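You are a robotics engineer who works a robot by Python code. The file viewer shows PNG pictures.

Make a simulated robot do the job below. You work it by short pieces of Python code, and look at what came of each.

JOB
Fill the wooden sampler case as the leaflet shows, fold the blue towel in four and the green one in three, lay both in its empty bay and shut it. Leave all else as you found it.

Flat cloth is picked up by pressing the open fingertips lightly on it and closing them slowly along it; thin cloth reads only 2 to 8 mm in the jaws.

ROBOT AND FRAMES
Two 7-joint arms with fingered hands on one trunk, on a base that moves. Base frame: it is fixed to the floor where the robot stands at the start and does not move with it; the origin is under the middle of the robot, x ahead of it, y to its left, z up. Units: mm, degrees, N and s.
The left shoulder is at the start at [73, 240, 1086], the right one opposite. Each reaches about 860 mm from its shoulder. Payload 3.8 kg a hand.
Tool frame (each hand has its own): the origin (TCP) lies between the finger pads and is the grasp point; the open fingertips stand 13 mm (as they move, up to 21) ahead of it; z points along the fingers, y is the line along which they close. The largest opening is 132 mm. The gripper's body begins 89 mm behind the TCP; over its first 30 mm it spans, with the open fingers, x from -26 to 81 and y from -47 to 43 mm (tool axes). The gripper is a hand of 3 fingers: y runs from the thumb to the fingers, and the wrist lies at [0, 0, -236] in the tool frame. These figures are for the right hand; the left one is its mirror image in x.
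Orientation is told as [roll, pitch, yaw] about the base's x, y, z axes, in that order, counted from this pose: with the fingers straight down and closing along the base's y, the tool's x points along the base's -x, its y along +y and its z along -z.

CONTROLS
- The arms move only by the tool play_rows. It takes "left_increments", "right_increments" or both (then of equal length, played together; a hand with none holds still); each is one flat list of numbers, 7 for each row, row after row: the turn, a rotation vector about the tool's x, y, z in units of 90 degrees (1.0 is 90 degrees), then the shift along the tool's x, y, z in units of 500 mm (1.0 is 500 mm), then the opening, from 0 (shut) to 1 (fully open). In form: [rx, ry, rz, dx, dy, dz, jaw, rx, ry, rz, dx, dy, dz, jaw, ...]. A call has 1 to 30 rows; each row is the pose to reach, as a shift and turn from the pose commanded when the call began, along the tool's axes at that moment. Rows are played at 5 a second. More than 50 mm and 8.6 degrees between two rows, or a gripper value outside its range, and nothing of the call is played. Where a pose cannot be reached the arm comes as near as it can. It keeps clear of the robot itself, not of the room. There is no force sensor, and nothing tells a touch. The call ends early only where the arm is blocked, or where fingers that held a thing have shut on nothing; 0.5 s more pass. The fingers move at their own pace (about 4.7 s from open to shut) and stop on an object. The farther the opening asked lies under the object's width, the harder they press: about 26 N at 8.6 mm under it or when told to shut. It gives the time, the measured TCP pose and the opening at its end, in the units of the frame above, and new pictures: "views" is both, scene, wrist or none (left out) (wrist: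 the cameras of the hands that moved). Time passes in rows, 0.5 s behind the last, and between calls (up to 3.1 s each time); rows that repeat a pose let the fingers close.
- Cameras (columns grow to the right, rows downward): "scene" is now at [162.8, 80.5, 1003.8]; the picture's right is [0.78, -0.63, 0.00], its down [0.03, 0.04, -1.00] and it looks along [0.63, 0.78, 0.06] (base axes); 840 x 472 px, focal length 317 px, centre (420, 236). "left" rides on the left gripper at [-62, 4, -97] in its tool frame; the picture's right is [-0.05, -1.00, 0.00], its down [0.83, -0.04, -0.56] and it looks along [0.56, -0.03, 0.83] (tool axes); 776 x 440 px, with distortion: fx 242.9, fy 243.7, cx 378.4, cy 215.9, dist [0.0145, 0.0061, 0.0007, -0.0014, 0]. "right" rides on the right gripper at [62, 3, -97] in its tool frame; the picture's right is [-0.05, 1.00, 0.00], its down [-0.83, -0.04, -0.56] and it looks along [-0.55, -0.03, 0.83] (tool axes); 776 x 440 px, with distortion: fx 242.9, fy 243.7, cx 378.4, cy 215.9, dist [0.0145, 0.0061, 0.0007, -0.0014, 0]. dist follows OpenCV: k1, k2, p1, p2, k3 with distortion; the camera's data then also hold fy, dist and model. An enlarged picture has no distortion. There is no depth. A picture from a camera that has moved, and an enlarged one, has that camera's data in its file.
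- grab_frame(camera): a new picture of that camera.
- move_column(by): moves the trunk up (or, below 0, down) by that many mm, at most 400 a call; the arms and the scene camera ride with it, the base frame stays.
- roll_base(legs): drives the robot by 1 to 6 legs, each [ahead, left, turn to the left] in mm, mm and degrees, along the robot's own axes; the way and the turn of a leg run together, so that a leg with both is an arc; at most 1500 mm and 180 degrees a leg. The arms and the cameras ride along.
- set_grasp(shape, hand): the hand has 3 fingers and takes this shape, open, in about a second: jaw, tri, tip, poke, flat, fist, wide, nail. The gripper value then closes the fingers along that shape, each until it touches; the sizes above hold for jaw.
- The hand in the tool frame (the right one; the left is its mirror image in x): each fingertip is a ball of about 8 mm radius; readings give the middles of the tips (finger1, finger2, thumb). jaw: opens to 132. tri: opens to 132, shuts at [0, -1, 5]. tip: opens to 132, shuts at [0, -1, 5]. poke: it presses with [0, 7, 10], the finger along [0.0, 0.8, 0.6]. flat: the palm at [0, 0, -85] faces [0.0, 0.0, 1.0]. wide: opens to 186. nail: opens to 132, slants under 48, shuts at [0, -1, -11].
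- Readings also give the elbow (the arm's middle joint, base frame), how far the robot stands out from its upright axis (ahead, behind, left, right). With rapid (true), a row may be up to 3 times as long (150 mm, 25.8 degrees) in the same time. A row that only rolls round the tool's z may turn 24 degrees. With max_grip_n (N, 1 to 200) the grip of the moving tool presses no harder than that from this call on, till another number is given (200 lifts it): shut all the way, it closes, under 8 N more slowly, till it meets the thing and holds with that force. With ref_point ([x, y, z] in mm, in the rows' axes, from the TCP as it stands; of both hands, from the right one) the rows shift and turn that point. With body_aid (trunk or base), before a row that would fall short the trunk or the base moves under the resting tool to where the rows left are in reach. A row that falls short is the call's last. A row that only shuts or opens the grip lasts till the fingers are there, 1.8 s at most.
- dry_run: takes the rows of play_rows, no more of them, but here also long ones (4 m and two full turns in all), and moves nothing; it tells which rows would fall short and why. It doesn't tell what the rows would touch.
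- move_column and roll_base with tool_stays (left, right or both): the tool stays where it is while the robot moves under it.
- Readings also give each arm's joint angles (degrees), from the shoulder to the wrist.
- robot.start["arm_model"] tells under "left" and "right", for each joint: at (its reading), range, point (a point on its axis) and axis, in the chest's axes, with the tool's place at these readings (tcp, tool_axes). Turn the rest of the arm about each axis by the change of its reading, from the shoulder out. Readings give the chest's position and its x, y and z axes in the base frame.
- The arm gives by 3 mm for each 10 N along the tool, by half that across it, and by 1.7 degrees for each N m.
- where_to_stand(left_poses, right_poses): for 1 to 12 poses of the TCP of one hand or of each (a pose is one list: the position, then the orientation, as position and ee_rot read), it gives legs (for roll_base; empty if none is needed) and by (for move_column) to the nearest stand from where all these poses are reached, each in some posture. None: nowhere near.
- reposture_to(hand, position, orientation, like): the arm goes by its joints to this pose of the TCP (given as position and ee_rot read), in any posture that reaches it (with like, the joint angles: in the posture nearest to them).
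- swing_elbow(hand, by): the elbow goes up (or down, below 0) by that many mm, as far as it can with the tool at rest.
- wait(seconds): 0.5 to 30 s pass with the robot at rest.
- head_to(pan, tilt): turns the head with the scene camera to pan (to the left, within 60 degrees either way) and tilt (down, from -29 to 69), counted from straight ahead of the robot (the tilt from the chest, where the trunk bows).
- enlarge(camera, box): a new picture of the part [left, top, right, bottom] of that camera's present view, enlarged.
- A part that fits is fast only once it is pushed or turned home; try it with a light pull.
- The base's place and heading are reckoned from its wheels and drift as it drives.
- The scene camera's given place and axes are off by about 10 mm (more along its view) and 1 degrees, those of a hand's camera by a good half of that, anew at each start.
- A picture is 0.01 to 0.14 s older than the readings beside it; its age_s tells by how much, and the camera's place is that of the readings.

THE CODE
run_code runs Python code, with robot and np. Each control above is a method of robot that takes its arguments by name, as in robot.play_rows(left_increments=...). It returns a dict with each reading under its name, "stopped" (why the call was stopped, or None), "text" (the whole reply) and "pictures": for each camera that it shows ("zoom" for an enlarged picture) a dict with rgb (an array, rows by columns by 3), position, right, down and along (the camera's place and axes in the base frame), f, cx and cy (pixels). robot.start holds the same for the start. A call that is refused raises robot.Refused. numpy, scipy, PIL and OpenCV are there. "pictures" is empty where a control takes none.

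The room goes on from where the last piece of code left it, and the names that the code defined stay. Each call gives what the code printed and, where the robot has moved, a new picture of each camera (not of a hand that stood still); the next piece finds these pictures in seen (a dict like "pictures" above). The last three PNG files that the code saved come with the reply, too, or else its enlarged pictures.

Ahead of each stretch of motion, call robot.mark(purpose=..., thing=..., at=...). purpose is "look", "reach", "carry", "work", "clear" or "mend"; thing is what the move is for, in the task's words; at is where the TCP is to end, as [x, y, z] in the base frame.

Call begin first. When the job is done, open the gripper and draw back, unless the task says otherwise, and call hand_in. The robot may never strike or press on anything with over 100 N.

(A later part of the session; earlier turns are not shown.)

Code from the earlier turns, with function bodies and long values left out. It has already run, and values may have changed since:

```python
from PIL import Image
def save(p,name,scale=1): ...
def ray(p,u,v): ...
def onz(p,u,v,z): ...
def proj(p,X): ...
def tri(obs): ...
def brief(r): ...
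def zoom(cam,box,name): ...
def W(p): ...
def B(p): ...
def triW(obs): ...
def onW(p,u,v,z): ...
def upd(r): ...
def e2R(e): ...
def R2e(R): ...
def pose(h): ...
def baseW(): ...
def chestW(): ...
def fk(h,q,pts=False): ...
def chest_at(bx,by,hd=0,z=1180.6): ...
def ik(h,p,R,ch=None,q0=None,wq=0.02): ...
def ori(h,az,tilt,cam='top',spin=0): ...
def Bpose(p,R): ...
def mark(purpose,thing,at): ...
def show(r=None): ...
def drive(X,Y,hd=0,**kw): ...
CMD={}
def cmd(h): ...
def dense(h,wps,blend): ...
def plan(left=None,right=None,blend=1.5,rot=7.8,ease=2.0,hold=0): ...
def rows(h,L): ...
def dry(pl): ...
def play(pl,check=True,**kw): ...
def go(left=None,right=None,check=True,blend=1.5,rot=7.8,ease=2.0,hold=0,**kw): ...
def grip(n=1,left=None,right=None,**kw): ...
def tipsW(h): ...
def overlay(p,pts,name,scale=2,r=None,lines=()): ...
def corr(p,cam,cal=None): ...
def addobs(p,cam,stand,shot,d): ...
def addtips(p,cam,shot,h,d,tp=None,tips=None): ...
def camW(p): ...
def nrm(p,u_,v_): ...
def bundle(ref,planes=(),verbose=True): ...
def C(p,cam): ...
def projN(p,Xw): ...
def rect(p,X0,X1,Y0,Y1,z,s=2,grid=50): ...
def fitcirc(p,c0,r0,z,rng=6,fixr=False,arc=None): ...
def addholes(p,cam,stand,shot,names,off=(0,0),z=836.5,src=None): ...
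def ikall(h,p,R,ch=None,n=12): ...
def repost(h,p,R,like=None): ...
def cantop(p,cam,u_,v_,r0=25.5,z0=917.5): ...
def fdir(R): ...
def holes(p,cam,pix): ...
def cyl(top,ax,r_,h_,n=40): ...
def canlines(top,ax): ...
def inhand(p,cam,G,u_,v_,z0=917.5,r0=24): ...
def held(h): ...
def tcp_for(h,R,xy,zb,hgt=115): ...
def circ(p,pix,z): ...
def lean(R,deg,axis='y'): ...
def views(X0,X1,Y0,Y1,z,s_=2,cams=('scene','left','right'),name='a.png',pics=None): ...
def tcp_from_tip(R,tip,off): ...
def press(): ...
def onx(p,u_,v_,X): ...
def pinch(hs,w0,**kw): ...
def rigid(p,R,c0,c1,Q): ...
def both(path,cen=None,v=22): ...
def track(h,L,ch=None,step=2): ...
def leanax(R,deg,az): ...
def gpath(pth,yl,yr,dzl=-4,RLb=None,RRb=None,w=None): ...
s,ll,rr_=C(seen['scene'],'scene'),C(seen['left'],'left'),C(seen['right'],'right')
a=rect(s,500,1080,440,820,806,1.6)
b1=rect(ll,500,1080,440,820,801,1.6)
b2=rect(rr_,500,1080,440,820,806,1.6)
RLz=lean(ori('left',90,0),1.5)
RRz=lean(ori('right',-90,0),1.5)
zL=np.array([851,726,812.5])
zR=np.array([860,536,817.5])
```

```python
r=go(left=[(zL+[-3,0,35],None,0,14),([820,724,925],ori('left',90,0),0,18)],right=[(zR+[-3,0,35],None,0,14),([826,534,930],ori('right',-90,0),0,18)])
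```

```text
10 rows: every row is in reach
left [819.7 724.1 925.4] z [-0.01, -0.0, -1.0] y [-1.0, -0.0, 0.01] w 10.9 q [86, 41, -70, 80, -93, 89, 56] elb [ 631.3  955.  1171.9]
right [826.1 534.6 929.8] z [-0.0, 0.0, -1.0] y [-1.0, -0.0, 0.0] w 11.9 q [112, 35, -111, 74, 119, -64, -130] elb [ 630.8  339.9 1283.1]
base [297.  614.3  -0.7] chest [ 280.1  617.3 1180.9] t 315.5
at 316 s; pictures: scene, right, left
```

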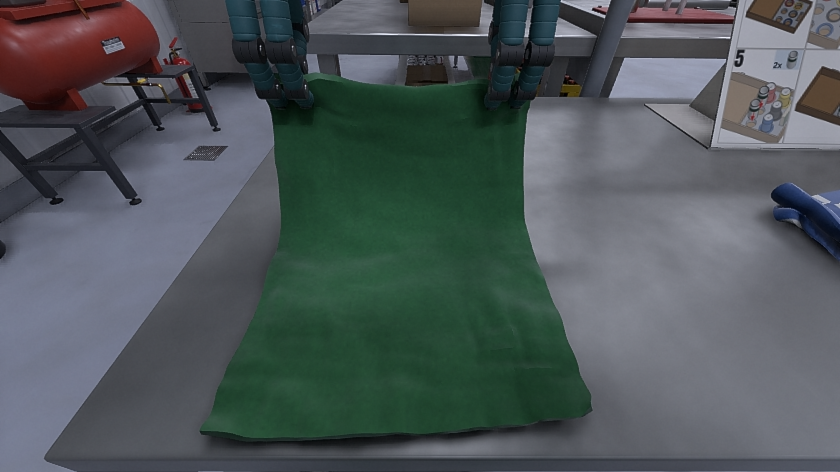

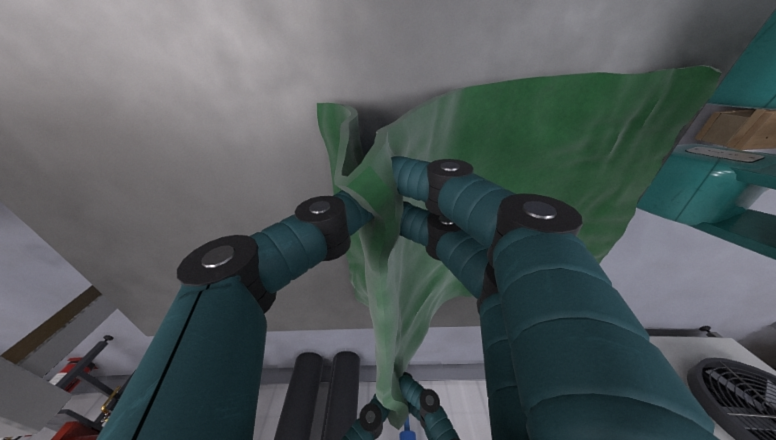

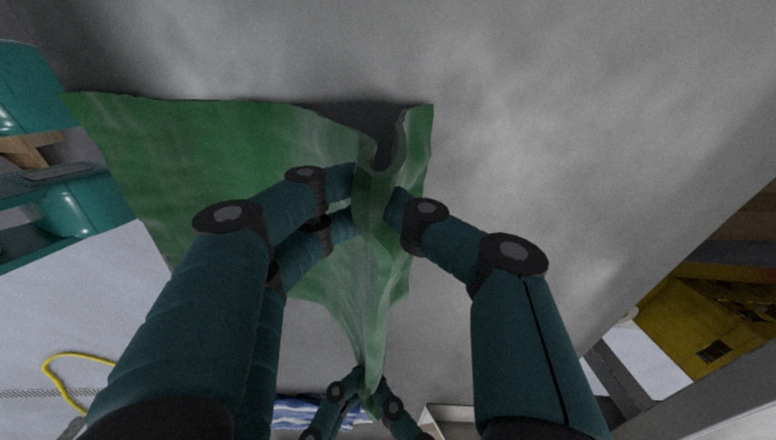

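```python
s=C(seen['scene'],'scene'); print(onW(s,200,432,806),onW(s,591,410,806))
pth=[(822,962,0,14),(770,958,4,16),(715,922,12,16),(678,868,20,14)]
r=play(plan(**gpath(pth,722,532,-4.5),blend=1.0)); show(r)
```

```text
[580.1 751.  806. ] [587.1 502.9 806. ]
17 rows: every row is in reach
left [677.9 722.2 863.8] z [0.34, -0.0, -0.94] y [-0.94, -0.0, -0.34] w 10.6 q [75, 50, -79, 129, -128, 85, 97] elb [ 596.1 1018.8 1131. ]
right [678.1 532.5 868.6] z [0.34, 0.01, -0.94] y [-0.94, 0.0, -0.34] w 10.6 q [120, 36, -125, 126, 60, -48, -55] elb [ 618.5  343.7 1322. ]
base [297.  614.3  -0.7] chest [ 279.6  617.3 1181.2] t 322.6
at 323 s; pictures: scene, right, left
```

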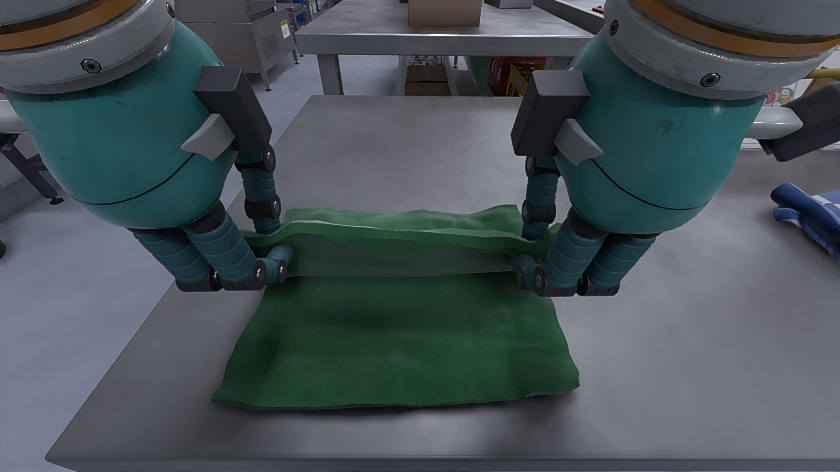

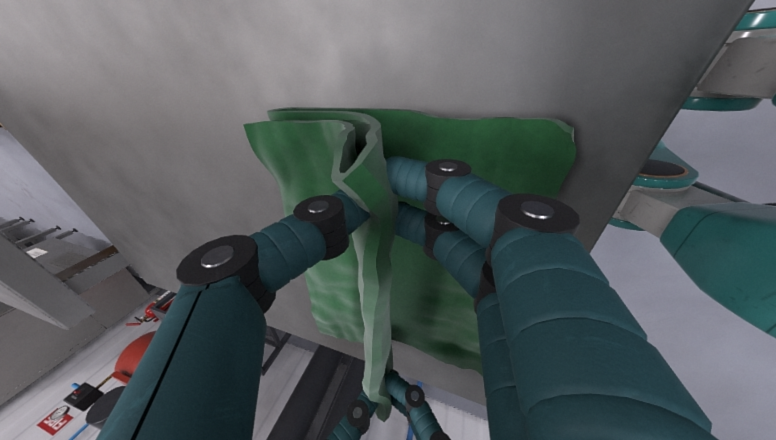

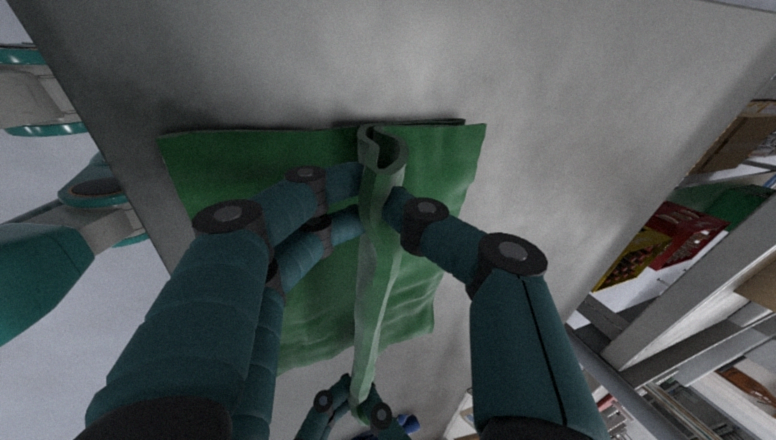

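```python
s,ll,rr_=C(seen['scene'],'scene'),C(seen['left'],'left'),C(seen['right'],'right')
print('L near',onW(ll,158,137,801),'valley',onW(ll,465,120,805),'top end',onW(ll,486,124,811))
print('R near',onW(rr_,574,125,808),'valley',onW(rr_,268,110,810),'top end',onW(rr_,244,125,816))
pth=[(652,846,27,9),(640,836,30,7)]
r=play(plan(**gpath(pth,722,532,-4.5),blend=0.7)); show(r)
```

```text
L near [585.  740.1 801. ] valley [772.  743.5 805. ] top end [786.9 741.4 811. ]
R near [599.7 513.4 808. ] valley [779.7 508.6 810. ] top end [800.  517.8 816. ]
9 rows: every row is in reach
left [639.7 722.3 832.1] z [0.5, -0.0, -0.87] y [-0.87, 0.0, -0.5] w 10.6 q [68, 46, -88, 137, -150, 93, 108] elb [ 587.1 1010.6 1085. ]
right [639.8 532.6 835.6] z [0.5, 0.0, -0.87] y [-0.87, 0.0, -0.5] w 10.6 q [110, 29, -125, 134, 39, -68, -34] elb [ 637.4  368.2 1262.1]
base [297.  614.3  -0.7] chest [ 279.6  617.3 1181.2] t 324.9
at 325 s; pictures: scene, right, left
```

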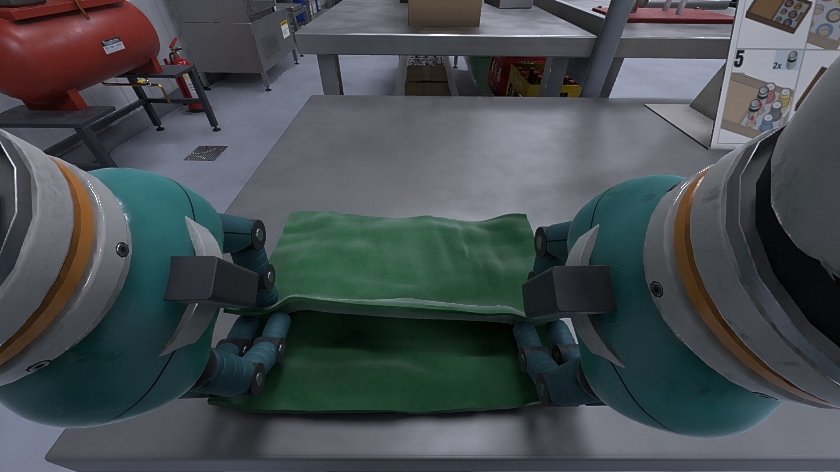

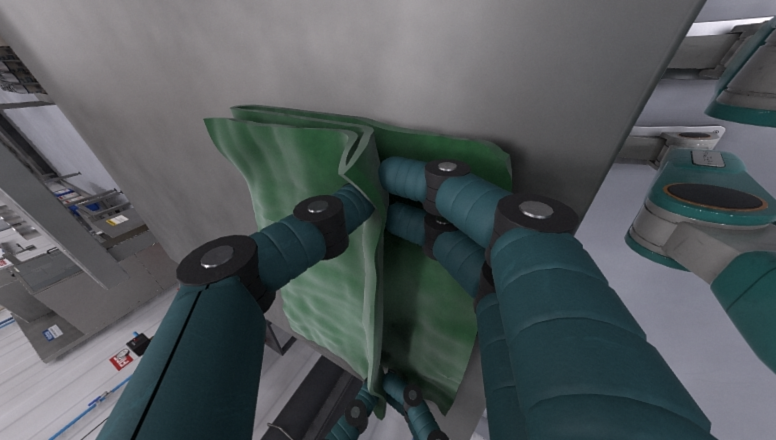

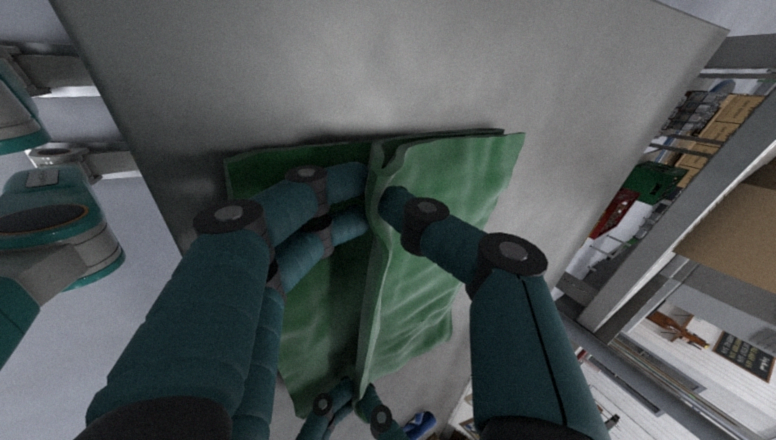

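```python
s,ll,rr_=C(seen['scene'],'scene'),C(seen['left'],'left'),C(seen['right'],'right')
print('L near',onW(ll,223,159,801),'valley',onW(ll,504,129,805),'top end',onW(ll,525,133,811))
print('R near',onW(rr_,511,154,808),'valley',onW(rr_,230,107,810),'top end',onW(rr_,204,119,816))
```

```text
L near [586.1 741.2 801. ] valley [770.5 737.7 805. ] top end [789.5 734.3 811. ]
R near [593.9 514.5 808. ] valley [768.8 504.6 810. ] top end [796.8 512.9 816. ]
at 325 s; pictures: none, as the robot has not moved
```

```python
mark('mend','the green towel: even out the thirds',[655,532,840])
pth=[(690,890,18,18),(770,950,5,20),(805,968,0,14),(762,957,5,14),(722,936,12,14),(682,895,20,14),(662,862,25,12)]
r=play(plan(**gpath(pth,724,531,-4.5),blend=0.8)); show(r)
```

```text
28 rows: every row is in reach
left [661.9 723.5 858.4] z [0.42, 0.0, -0.91] y [-0.91, -0.0, -0.42] w 9.6 q [74, 50, -83, 134, -136, 89, 104] elb [ 595.6 1016.9 1121. ]
right [661.6 531.7 861.8] z [0.42, 0.01, -0.91] y [-0.91, 0.0, -0.42] w 10.2 q [117, 34, -125, 131, 49, -56, -44] elb [ 624.4  351.7 1306.9]
base [297.  614.3  -0.7] chest [ 279.9  617.2 1180.9] t 330.9
at 331 s; pictures: scene, right, left
```

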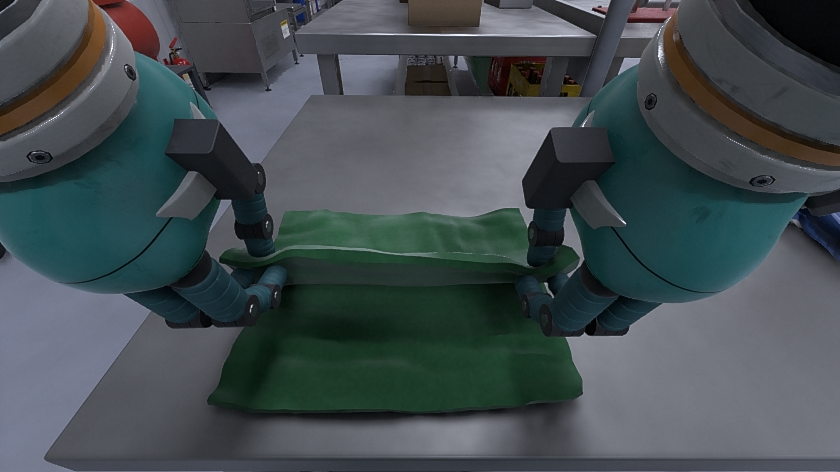

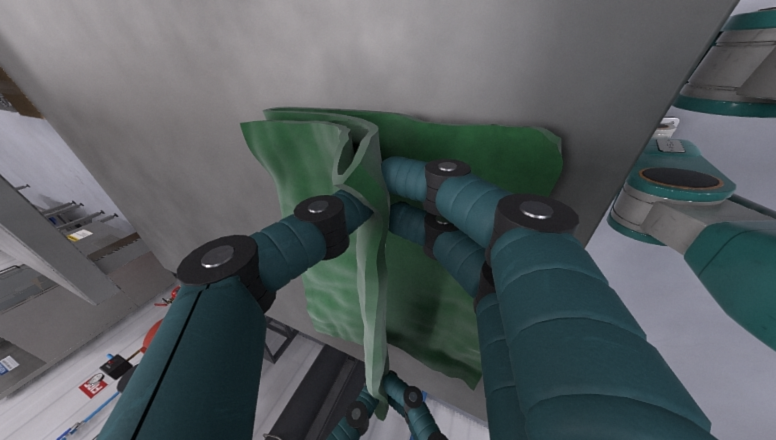

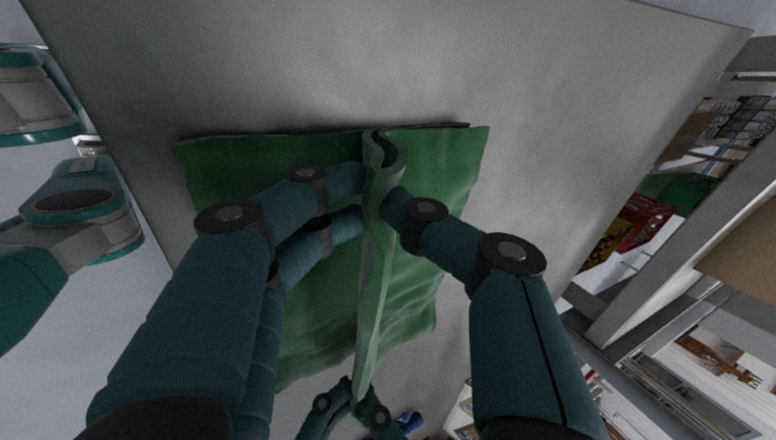

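```python
pth=[(720,915,15,22),(810,975,3,24),(852,987,0,16),(792,978,4,16),(738,956,10,14),(702,920,18,14),(680,880,24,12)]
r=play(plan(**gpath(pth,724,531,-4.5),blend=0.8)); show(r)
```

```text
29 rows: every row is in reach
left [679.8 723.9 875.9] z [0.4, -0.0, -0.91] y [-0.91, -0.0, -0.4] w 9.2 q [77, 51, -81, 132, -131, 86, 101] elb [ 599.  1019.1 1142. ]
right [679.7 531.6 879.8] z [0.4, 0.0, -0.91] y [-0.91, 0.0, -0.4] w 10.2 q [122, 36, -126, 129, 56, -51, -49] elb [ 616.2  347.4 1330. ]
base [297.  614.3  -0.7] chest [ 280.4  617.3 1180.6] t 337.2
at 337 s; pictures: scene, right, left
```

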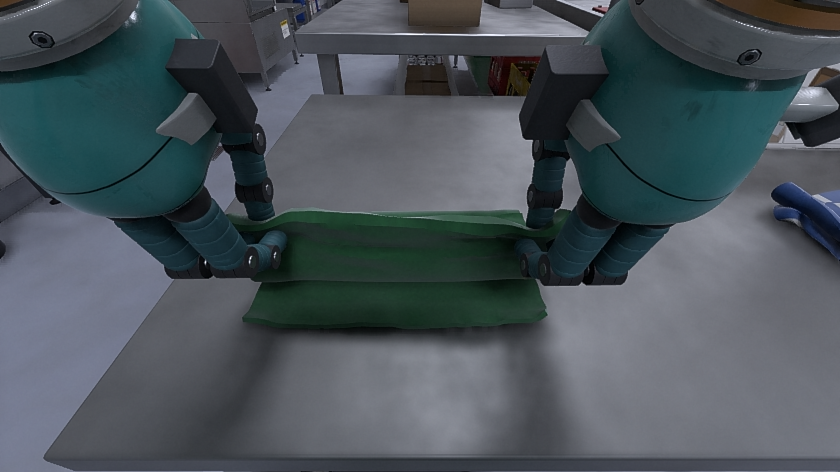

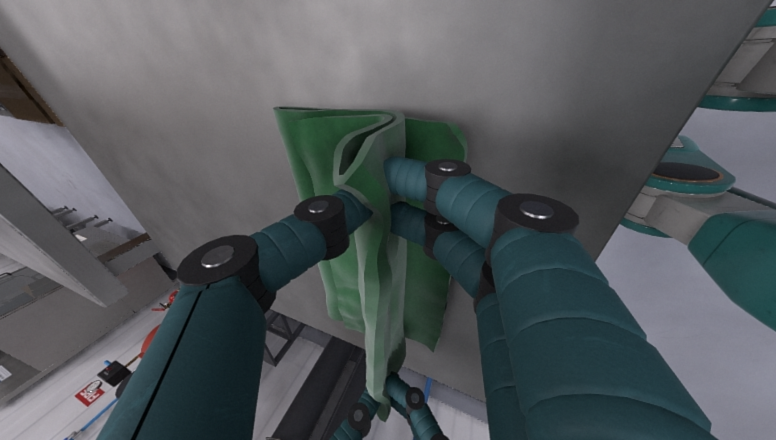

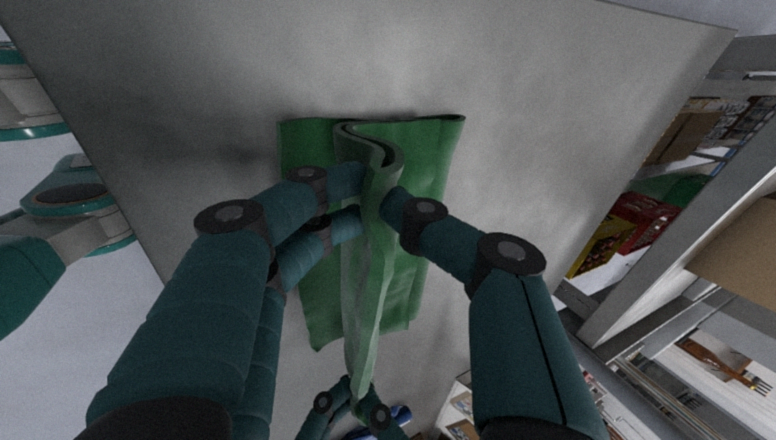

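```python
s,ll,rr_=C(seen['scene'],'scene'),C(seen['left'],'left'),C(seen['right'],'right')
print('L near',onW(ll,278,122,801),onW(s,243,320,806),'valley',onW(ll,466,117,805),'top end',onW(ll,441,119,811))
print('R near',onW(rr_,464,128,808),onW(s,547,313,806),'valley',onW(rr_,274,108,810))
Za=zoom('left',[260,90,500,230],'z1.png'); Zb=zoom('right',[260,90,500,230],'z2.png')
```

```text
L near [650.1 745.1 801. ] [659.6 755.1 806. ] valley [795.5 742.3 805. ] top end [765.7 743.6 811. ]
R near [655.3 518.1 808. ] [661.7 507.7 806. ] valley [797.4 509.7 810. ]
at 337 s; pictures: z1.png, z2.png
```

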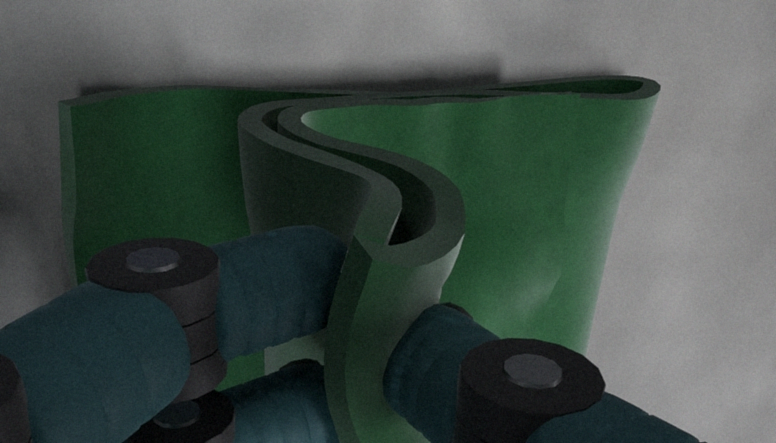

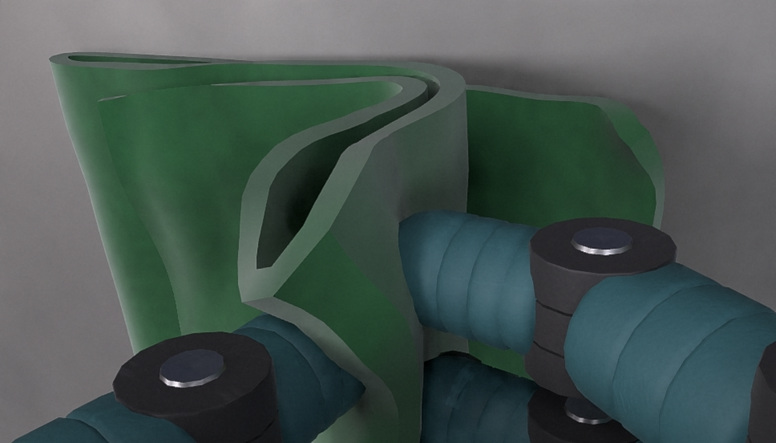

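```python
pth=[(735,935,12,22),(800,972,3,22),(845,977,0,14),(807,968,4,14),(760,947,10,14),(722,908,18,14),(700,868,24,12)]
r=play(plan(**gpath(pth,724,531,-4.5),blend=0.8)); show(r)
```

```text
27 rows: every row is in reach
left [699.1 723.5 863.8] z [0.41, 0.0, -0.91] y [-0.91, 0.0, -0.41] w 9.2 q [78, 51, -83, 128, -131, 83, 99] elb [ 600.4 1015.7 1142. ]
right [699.6 531.4 867.5] z [0.41, 0.01, -0.91] y [-0.91, -0.0, -0.41] w 9.6 q [118, 36, -125, 125, 55, -50, -54] elb [ 621.4  338.9 1311.9]
base [297.  614.3  -0.7] chest [ 280.3  617.1 1180.6] t 342.9
at 343 s; pictures: scene, right, left
```

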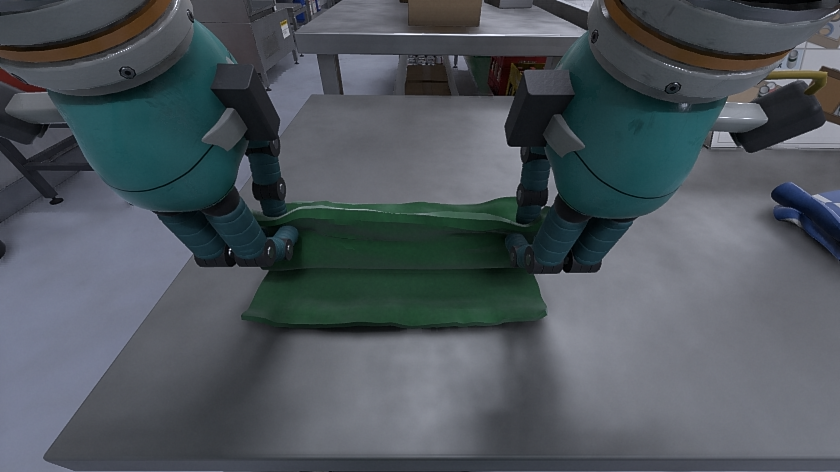

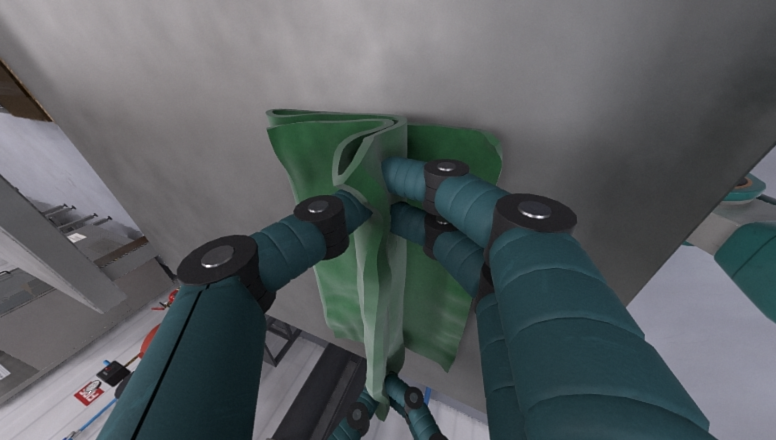

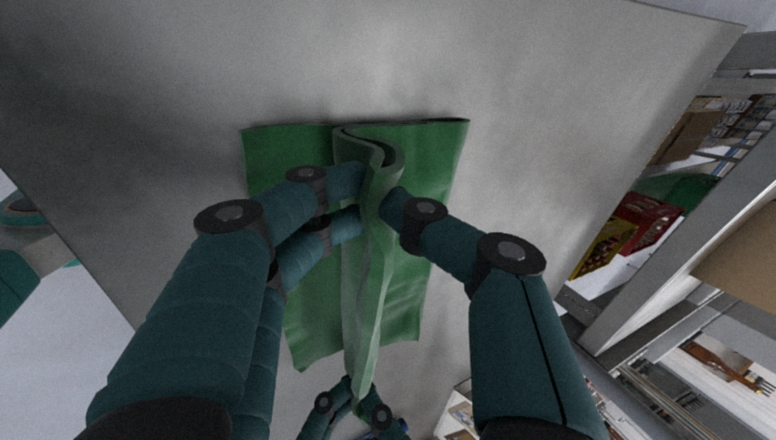

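```python
ll=C(seen['left'],'left'); print('L near',onW(ll,241,131,801),'valley',onW(ll,470,120,805),'top end',onW(ll,465,123,811))
mark('work','the green towel: fold in three',[668,531,840])
r=play(plan(**gpath([(680,854,26,9),(668,840,28,8)],724,531,-4.5),blend=0.7))
if r:
    mark('clear','the green towel',[700,480,980])
    r=grip(1,left=36,right=36)
    (pL,RLc),(pR,RRc)=cmd('left'),cmd('right')
    r=go(left=[(pL+[-22,0,40],None,40,15),([720,790,975],ori('left',90,0),44,30)],right=[(pR+[-22,0,40],None,40,15),([720,460,975],ori('right',-90,0),44,30)])
```

```text
L near [649.6 744.4 801. ] valley [809.3 742.5 805. ] top end [799.3 742.3 811. ]
8 rows: every row is in reach
{'left': (37.3, [[-12.5, 26.2, 4.4], [12.0, 26.4, 4.2], [-0.2, -26.7, 3.4]]), 'right': (36.3, [[12.3, 25.8, 4.4], [-11.7, 26.3, 4.7], [-0.2, -26.4, 4.2]])}
10 rows: every row is in reach
left [719.8 790.1 975.8] z [0.0, -0.0, -1.0] y [-1.0, -0.0, -0.0] w 43.6 q [87, 63, -70, 111, -86, 88, 68] elb [ 577.4 1054.  1219. ]
right [719.7 460.1 975.1] z [-0.0, -0.0, -1.0] y [-1.0, 0.0, 0.0] w 42.6 q [124, 56, -119, 109, 115, -58, -119] elb [ 570.1  247.5 1357.9]
base [296.9 614.3  -0.7] chest [ 279.9  617.3 1180.9] t 348.6
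at 349 s; pictures: scene, right, left
```

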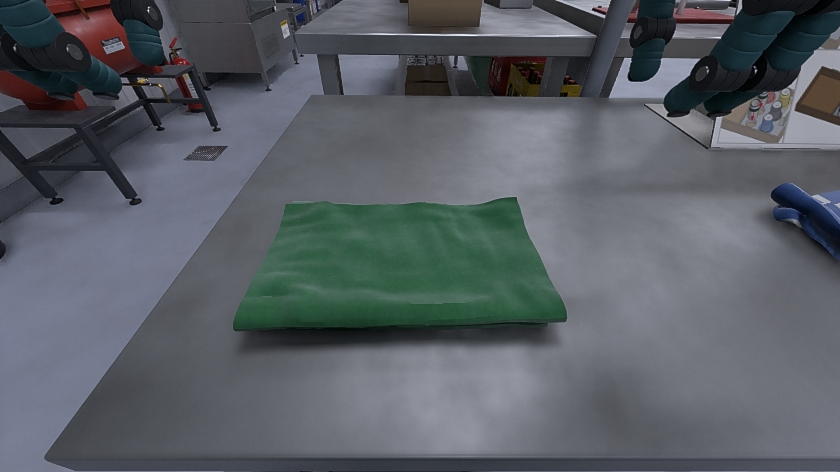

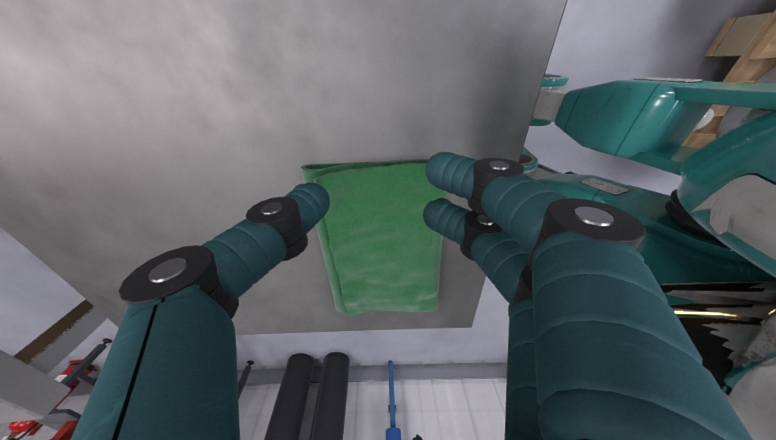

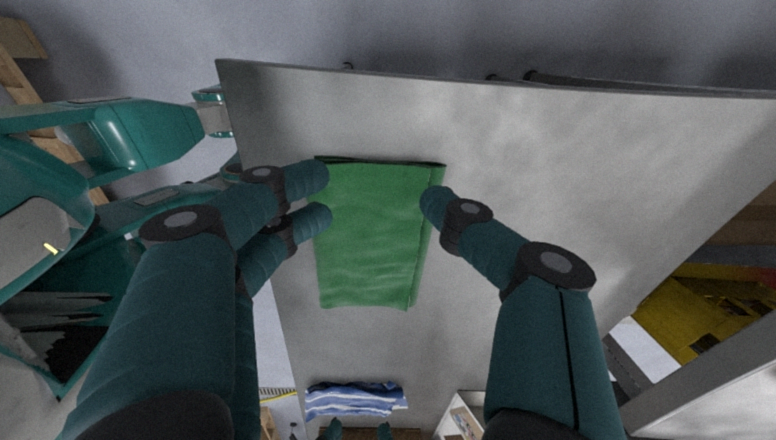

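```python
GREEN={k:seen[k] for k in('scene','left','right')}
mark('mend','the blue towel: skewed fold',[770,10,900])
r=upd(robot.swing_elbow(hand='right',by=-150)); CMD.pop('right',None)
r=drive(285,110); show(r)
```

```text
left [709.2 278.8 975.6] z [-0.0, -0.0, -1.0] y [-1.0, 0.01, 0.0] w 43.6 q [88, 63, -71, 111, -85, 88, 67] elb [ 569.7  543.4 1222.1]
right [707.1 -51.1 974.8] z [0.0, -0.0, -1.0] y [-1.0, 0.01, -0.0] w 42.6 q [87, 58, -68, 109, 93, -90, -111] elb [ 570.5 -316.6 1208. ]
base [283.7 105.5  -0.9] chest [ 268.7  109.2 1180.9] t 355.2
at 355 s; pictures: scene, right, left
```

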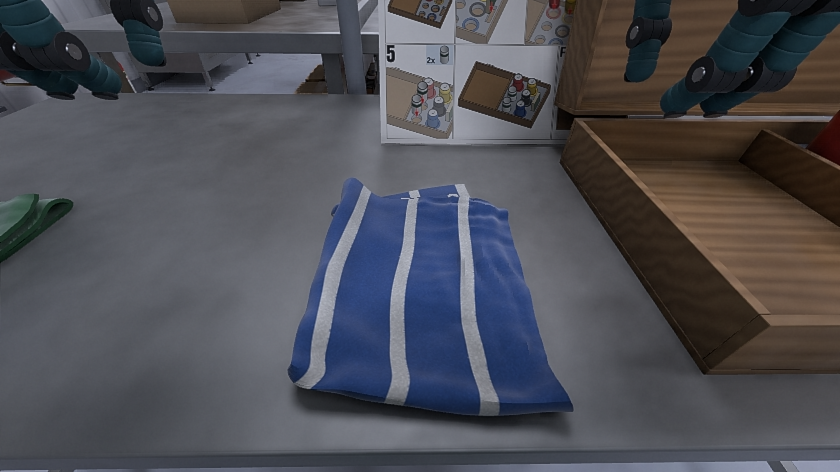

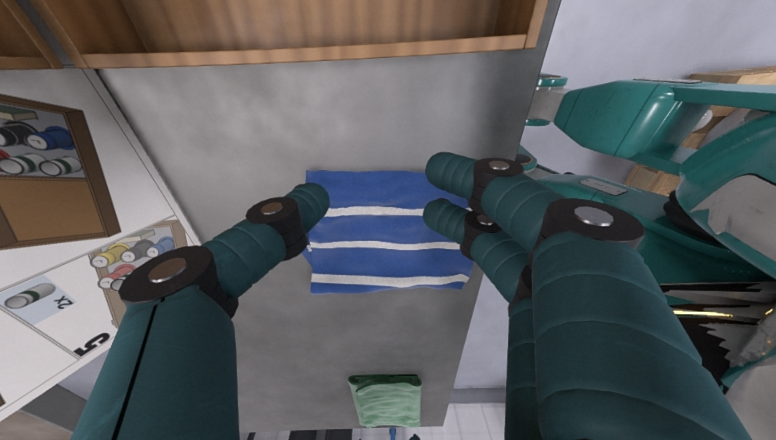

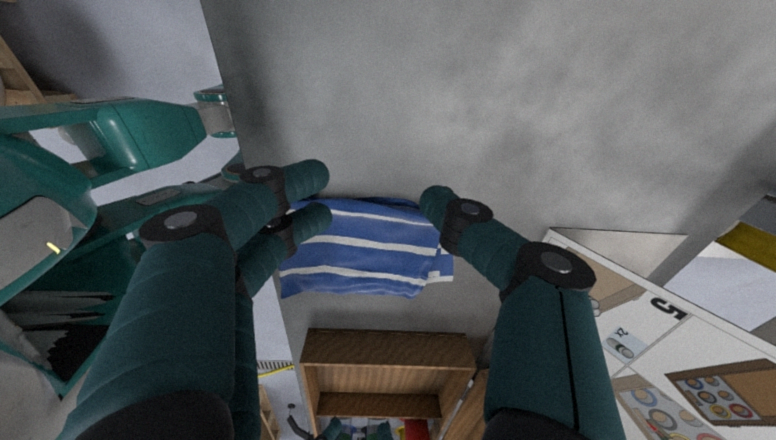

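```python
Za=zoom('scene',[420,170,540,245],'z1.png'); Zb=zoom('right',[280,150,400,230],'z2.png'); Zc=zoom('left',[370,240,470,310],'z3.png')
s=C(seen['scene'],'scene'); rr_=C(seen['right'],'right'); ll=C(seen['left'],'left')
print(onW(s,509,210,806),onW(rr_,306,170,806),onW(ll,411,298,802))
```

```text
[790.   -5.9 806. ] [795.3   1.9 806. ] [782.8 -17.4 802. ]
at 355 s; pictures: z1.png, z2.png, z3.png
```

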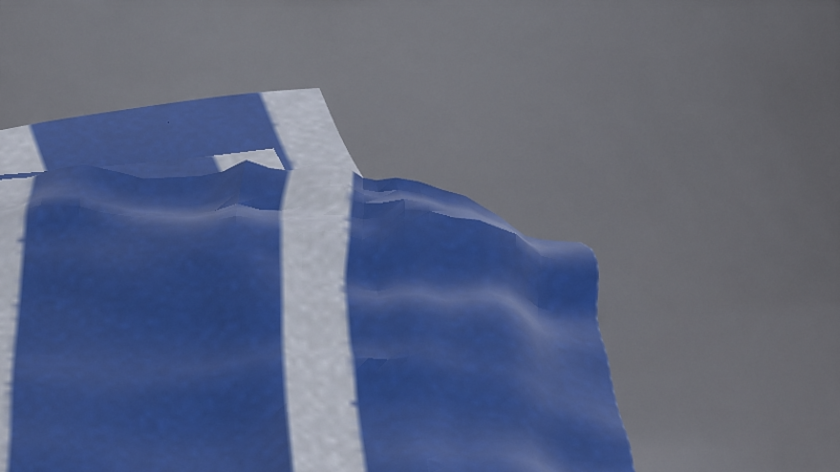

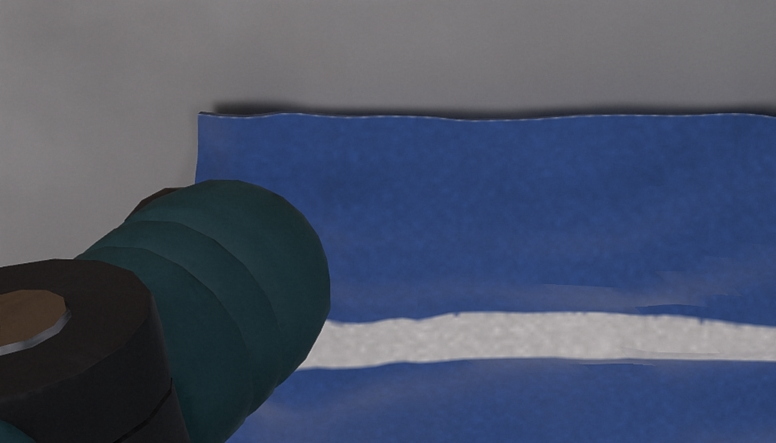

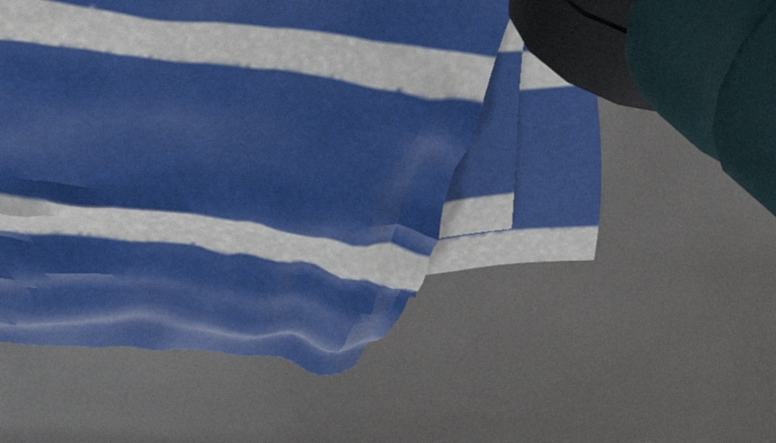

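```python
RLz=lean(ori('left',90,0),1.5)
r=go(left=[([755,10,900],RLz,32,35),([762,-4,835],RLz,30,20)],right=[([690,-200,990],None,32,35),([690,-220,990],None,30)])
Zc=zoom('left',[290,130,500,290],'z3.png')
```

```text
14 rows: every row is in reach
left [761.7  -3.8 834.2] z [-0.03, 0.0, -1.0] y [-1.0, -0.0, 0.03] w 31.4 q [90, 5, -80, 50, -94, 80, 64] elb [ 616.1  245.8 1130. ]
right [ 690.3 -219.6  990.5] z [0.0, -0.01, -1.0] y [-1.0, 0.01, -0.0] w 29.7 q [77, 84, -63, 112, 97, -88, -134] elb [ 460.9 -411.  1232.8]
base [283.6 105.6  -0.9] chest [ 268.6  109.7 1180.9] t 358.4
at 358 s; pictures: scene, right, left, z3.png
```

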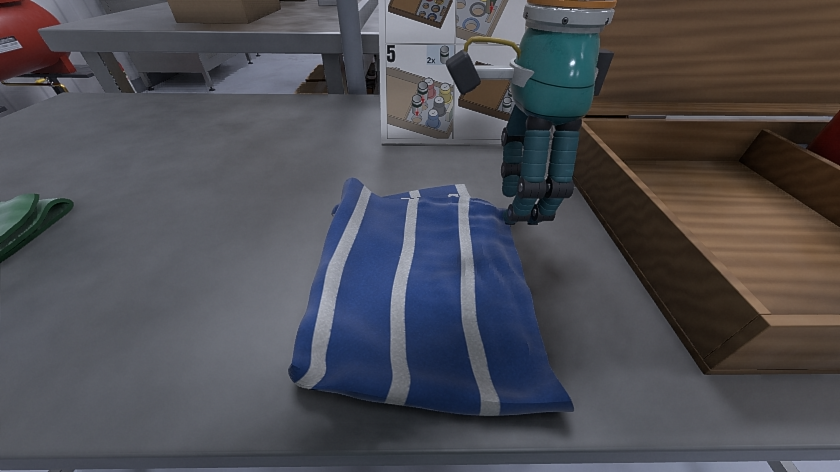

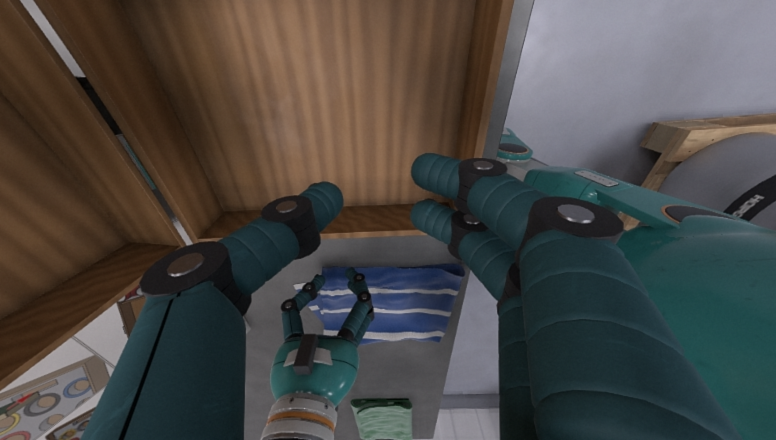

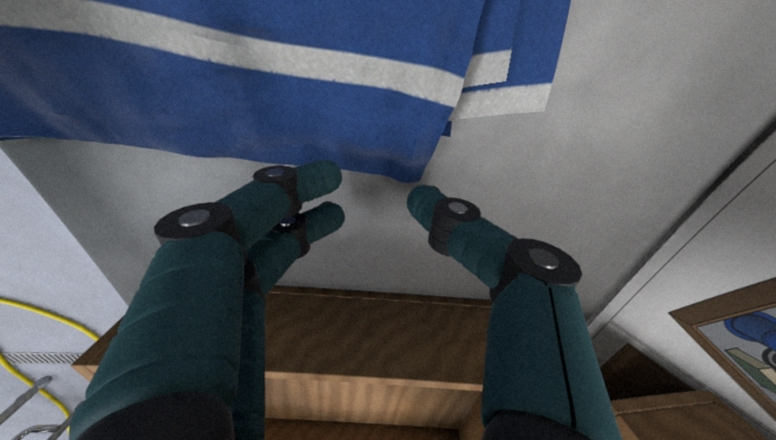

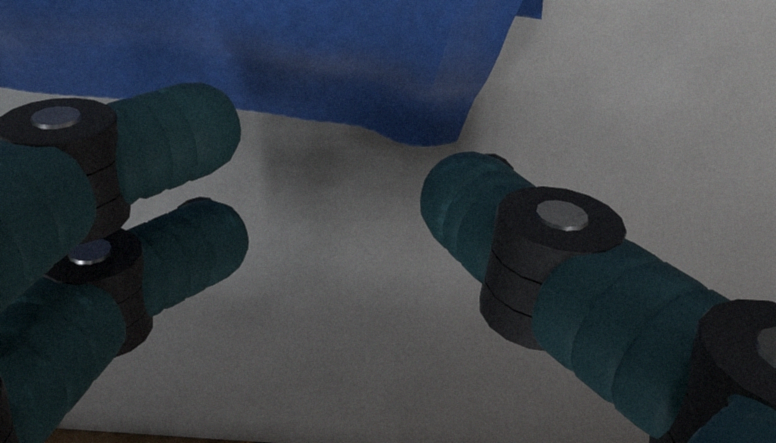

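```python
print(pose('left')); print(pose('right')); print(baseW())
```

```text
(array([761.7,  -3.8, 834.2]), array([[ 0., -1., -0.],
       [-1., -0.,  0.],
       [-0.,  0., -1.]]))
(array([ 690.3, -219.6,  990.5]), array([[-0., -1.,  0.],
       [-1.,  0., -0.],
       [ 0., -0., -1.]]))
[283.6 105.6  -0.9]
at 358 s; pictures: none, as the robot has not moved
```

```python
ps=robot.grab_frame(camera='scene')['pictures']['scene']; pl_=robot.grab_frame(camera='left')['pictures']['left']
save(ps,'s.png'); save(pl_,'l.png')
from PIL import Image
Image.fromarray(rect(C(ps,'scene'),540,960,-140,520,803,1.6)).save('r.png')
```

```text
at 358 s; pictures: s.png, l.png, r.png
```

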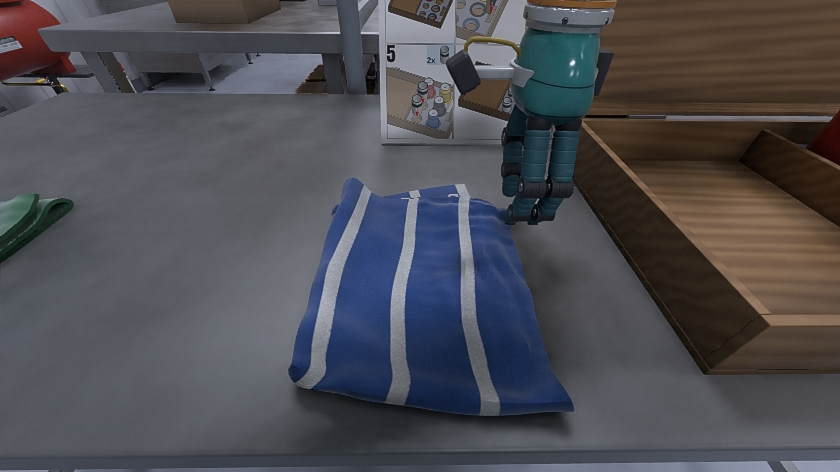

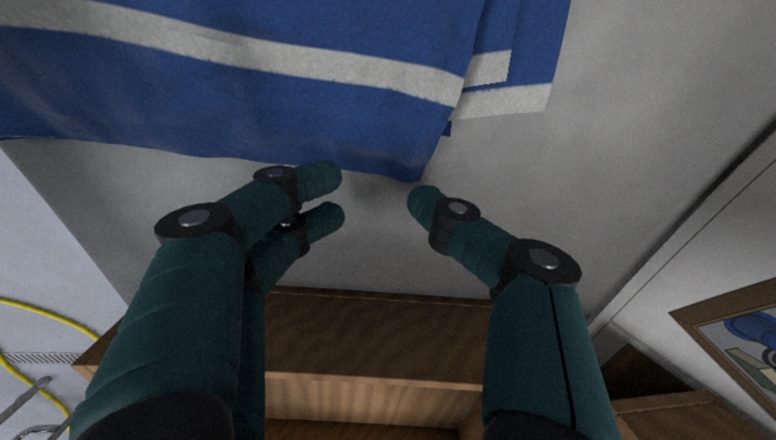

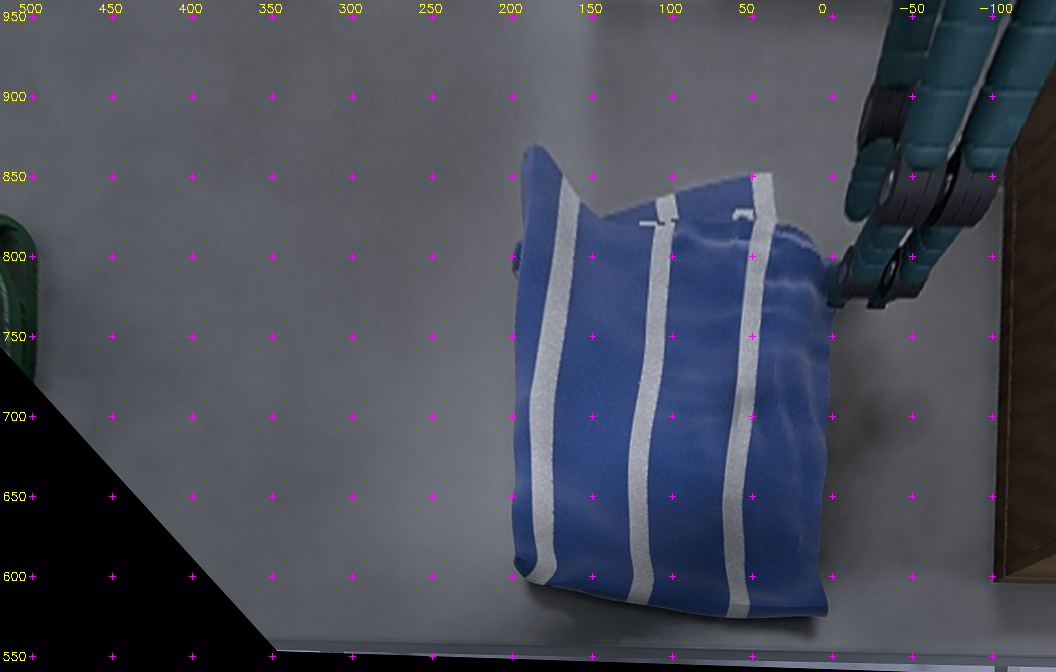

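```python
z1=zoom('left',[300,0,620,200],'z1.png')
cl=C(pl_,'left')
Image.fromarray(rect(cl,540,900,-60,220,803,2.6)).save('r.png')
for uv in [(418,181),(330,170),(200,155),(451,136),(547,110),(510,81),(445,122),(465,78)]:
    print(uv, [np.round(onW(cl,*uv,z),1) for z in (801,808)])
z2=zoom('scene',[300,150,560,300],'z2.png')
```

```text
(418, 181) [array([790.4,  -7.1, 801. ]), array([789.2,  -3.8, 808. ])]
(330, 170) [array([737.4,  -3. , 801. ]), array([738.9,   0.1, 808. ])]
(200, 155) [array([662.9,   1.8, 801. ]), array([668.4,   4.6, 808. ])]
(451, 136) [array([804.6,  20.4, 801. ]), array([802.6,  22.3, 808. ])]
(547, 110) [array([849.7,  35.4, 801. ]), array([845.4,  36.5, 808. ])]
(510, 81) [array([827. ,  47.2, 801. ]), array([823.9,  47.7, 808. ])]
(445, 122) [array([799.9,  27.4, 801. ]), array([798.2,  28.9, 808. ])]
(465, 78) [array([805.5,  47.6, 801. ]), array([803.5,  48.1, 808. ])]
at 358 s; pictures: z1.png, r.png, z2.png
```

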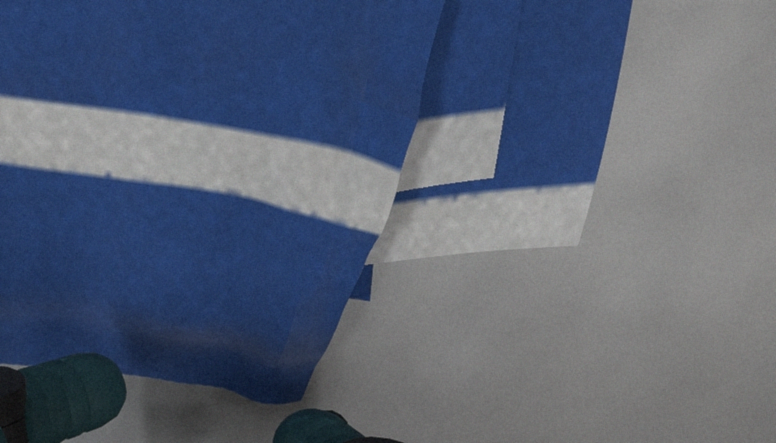

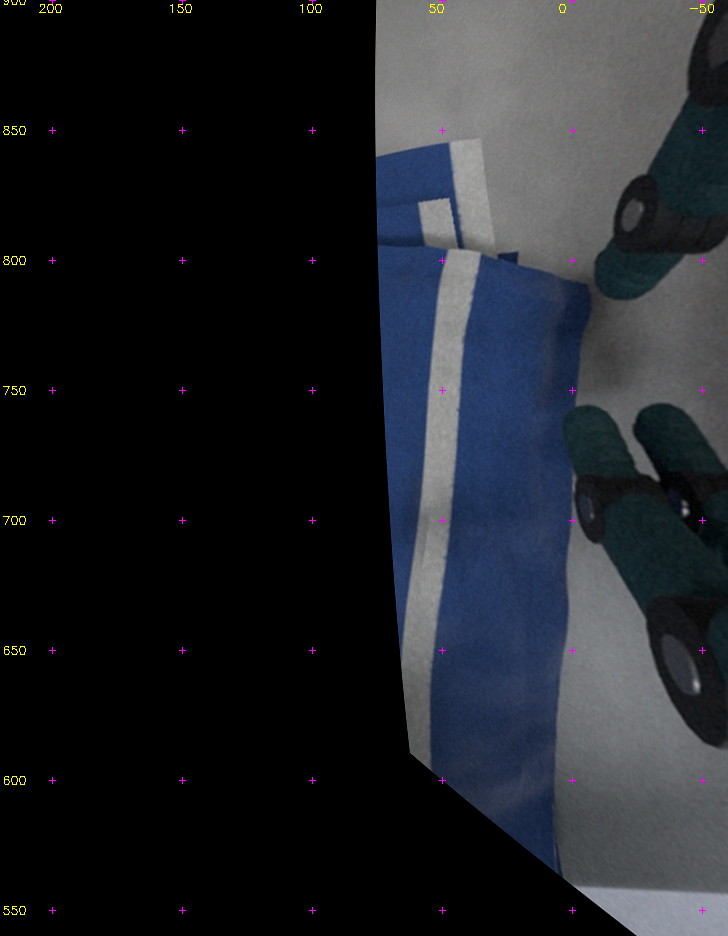

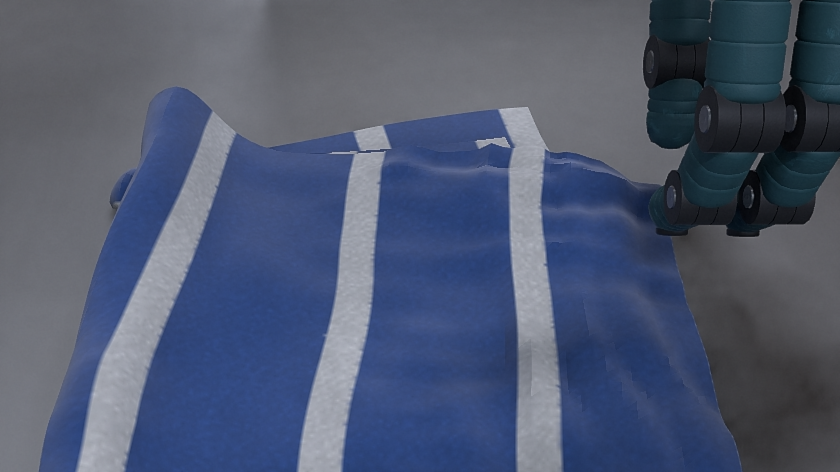

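```python
mark('mend','blue towel',[759,2,811])
r=go(left=[([759,2,822],RLz,36,8),([759,2,810.7],RLz,36,4)],hold=1)
print(press(), tipsW('left'))
print([(j['range']) for j in robot.start['arm_model']['left']['joints']] if 'joints' in robot.start['arm_model']['left'] else robot.start['arm_model']['left'])
```

```text
8 rows: every row is in reach
left [759.2   2.2 812.8] z [-0.02, 0.0, -1.0] y [-1.0, -0.0, 0.02] w 36.6 q [88, 5, -81, 51, -95, 78, 65] elb [ 615.1  250.1 1118.1]
right [ 689.9 -219.4  990.1] z [0.0, -0.01, -1.0] y [-1.0, 0.01, -0.0] w 29.7 q [77, 84, -63, 112, 97, -88, -134] elb [ 461.  -410.2 1233.1]
base [283.7 105.6  -0.9] chest [ 268.2  109.8 1180.6] t 360.2
{'left': [0.2, 0.2, 2.1], 'right': [-0.1, 0.6, 0.1]} [array([733.6,  13.9, 808.2]), array([733.7, -10. , 808.8]), array([786. ,   2. , 807.5])]
{'at': [55.05, 136.94, -4.58, 107.8, -40.23, 101.58, -65.49], 'range': [[-66.0, 170.0], [-23.0, 147.0], [-147.0, 147.0], [2.0, 144.0], [-164.0, 164.0], [-115.0, 115.0], [-172.0, 172.0]], 'point': [[20.0, 173.9, 0.0], [36.7, 240.3, 8.3], [-2.6, 312.4, 59.4], [-75.8, 475.0, 200.9], [-12.8, 455.2, 275.6], [133.3, 372.1, 388.3], [156.5, 372.0, 338.4]], 'axis': [[0.0, -0.9553, -0.2955], [0.5729, -0.2422, 0.783], [0.4067, -0.7454, -0.5281], [0.6636, 0.6384, -0.39], [-0.7221, 0.4105, -0.5568], [0.3805, 0.9079, 0.1759], [-0.4211, 0.0008, 0.907]], 'slides': [False, False, False, False, False, False, False], 'tcp': [232.8, 371.9, 173.9], 'tool_axes': [[-0.907, 0.0047, -0.4211], [0.0046, 1.0, 0.0013], [0.4211, -0.0008, -0.907]]}
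at 360 s; pictures: scene, left
```

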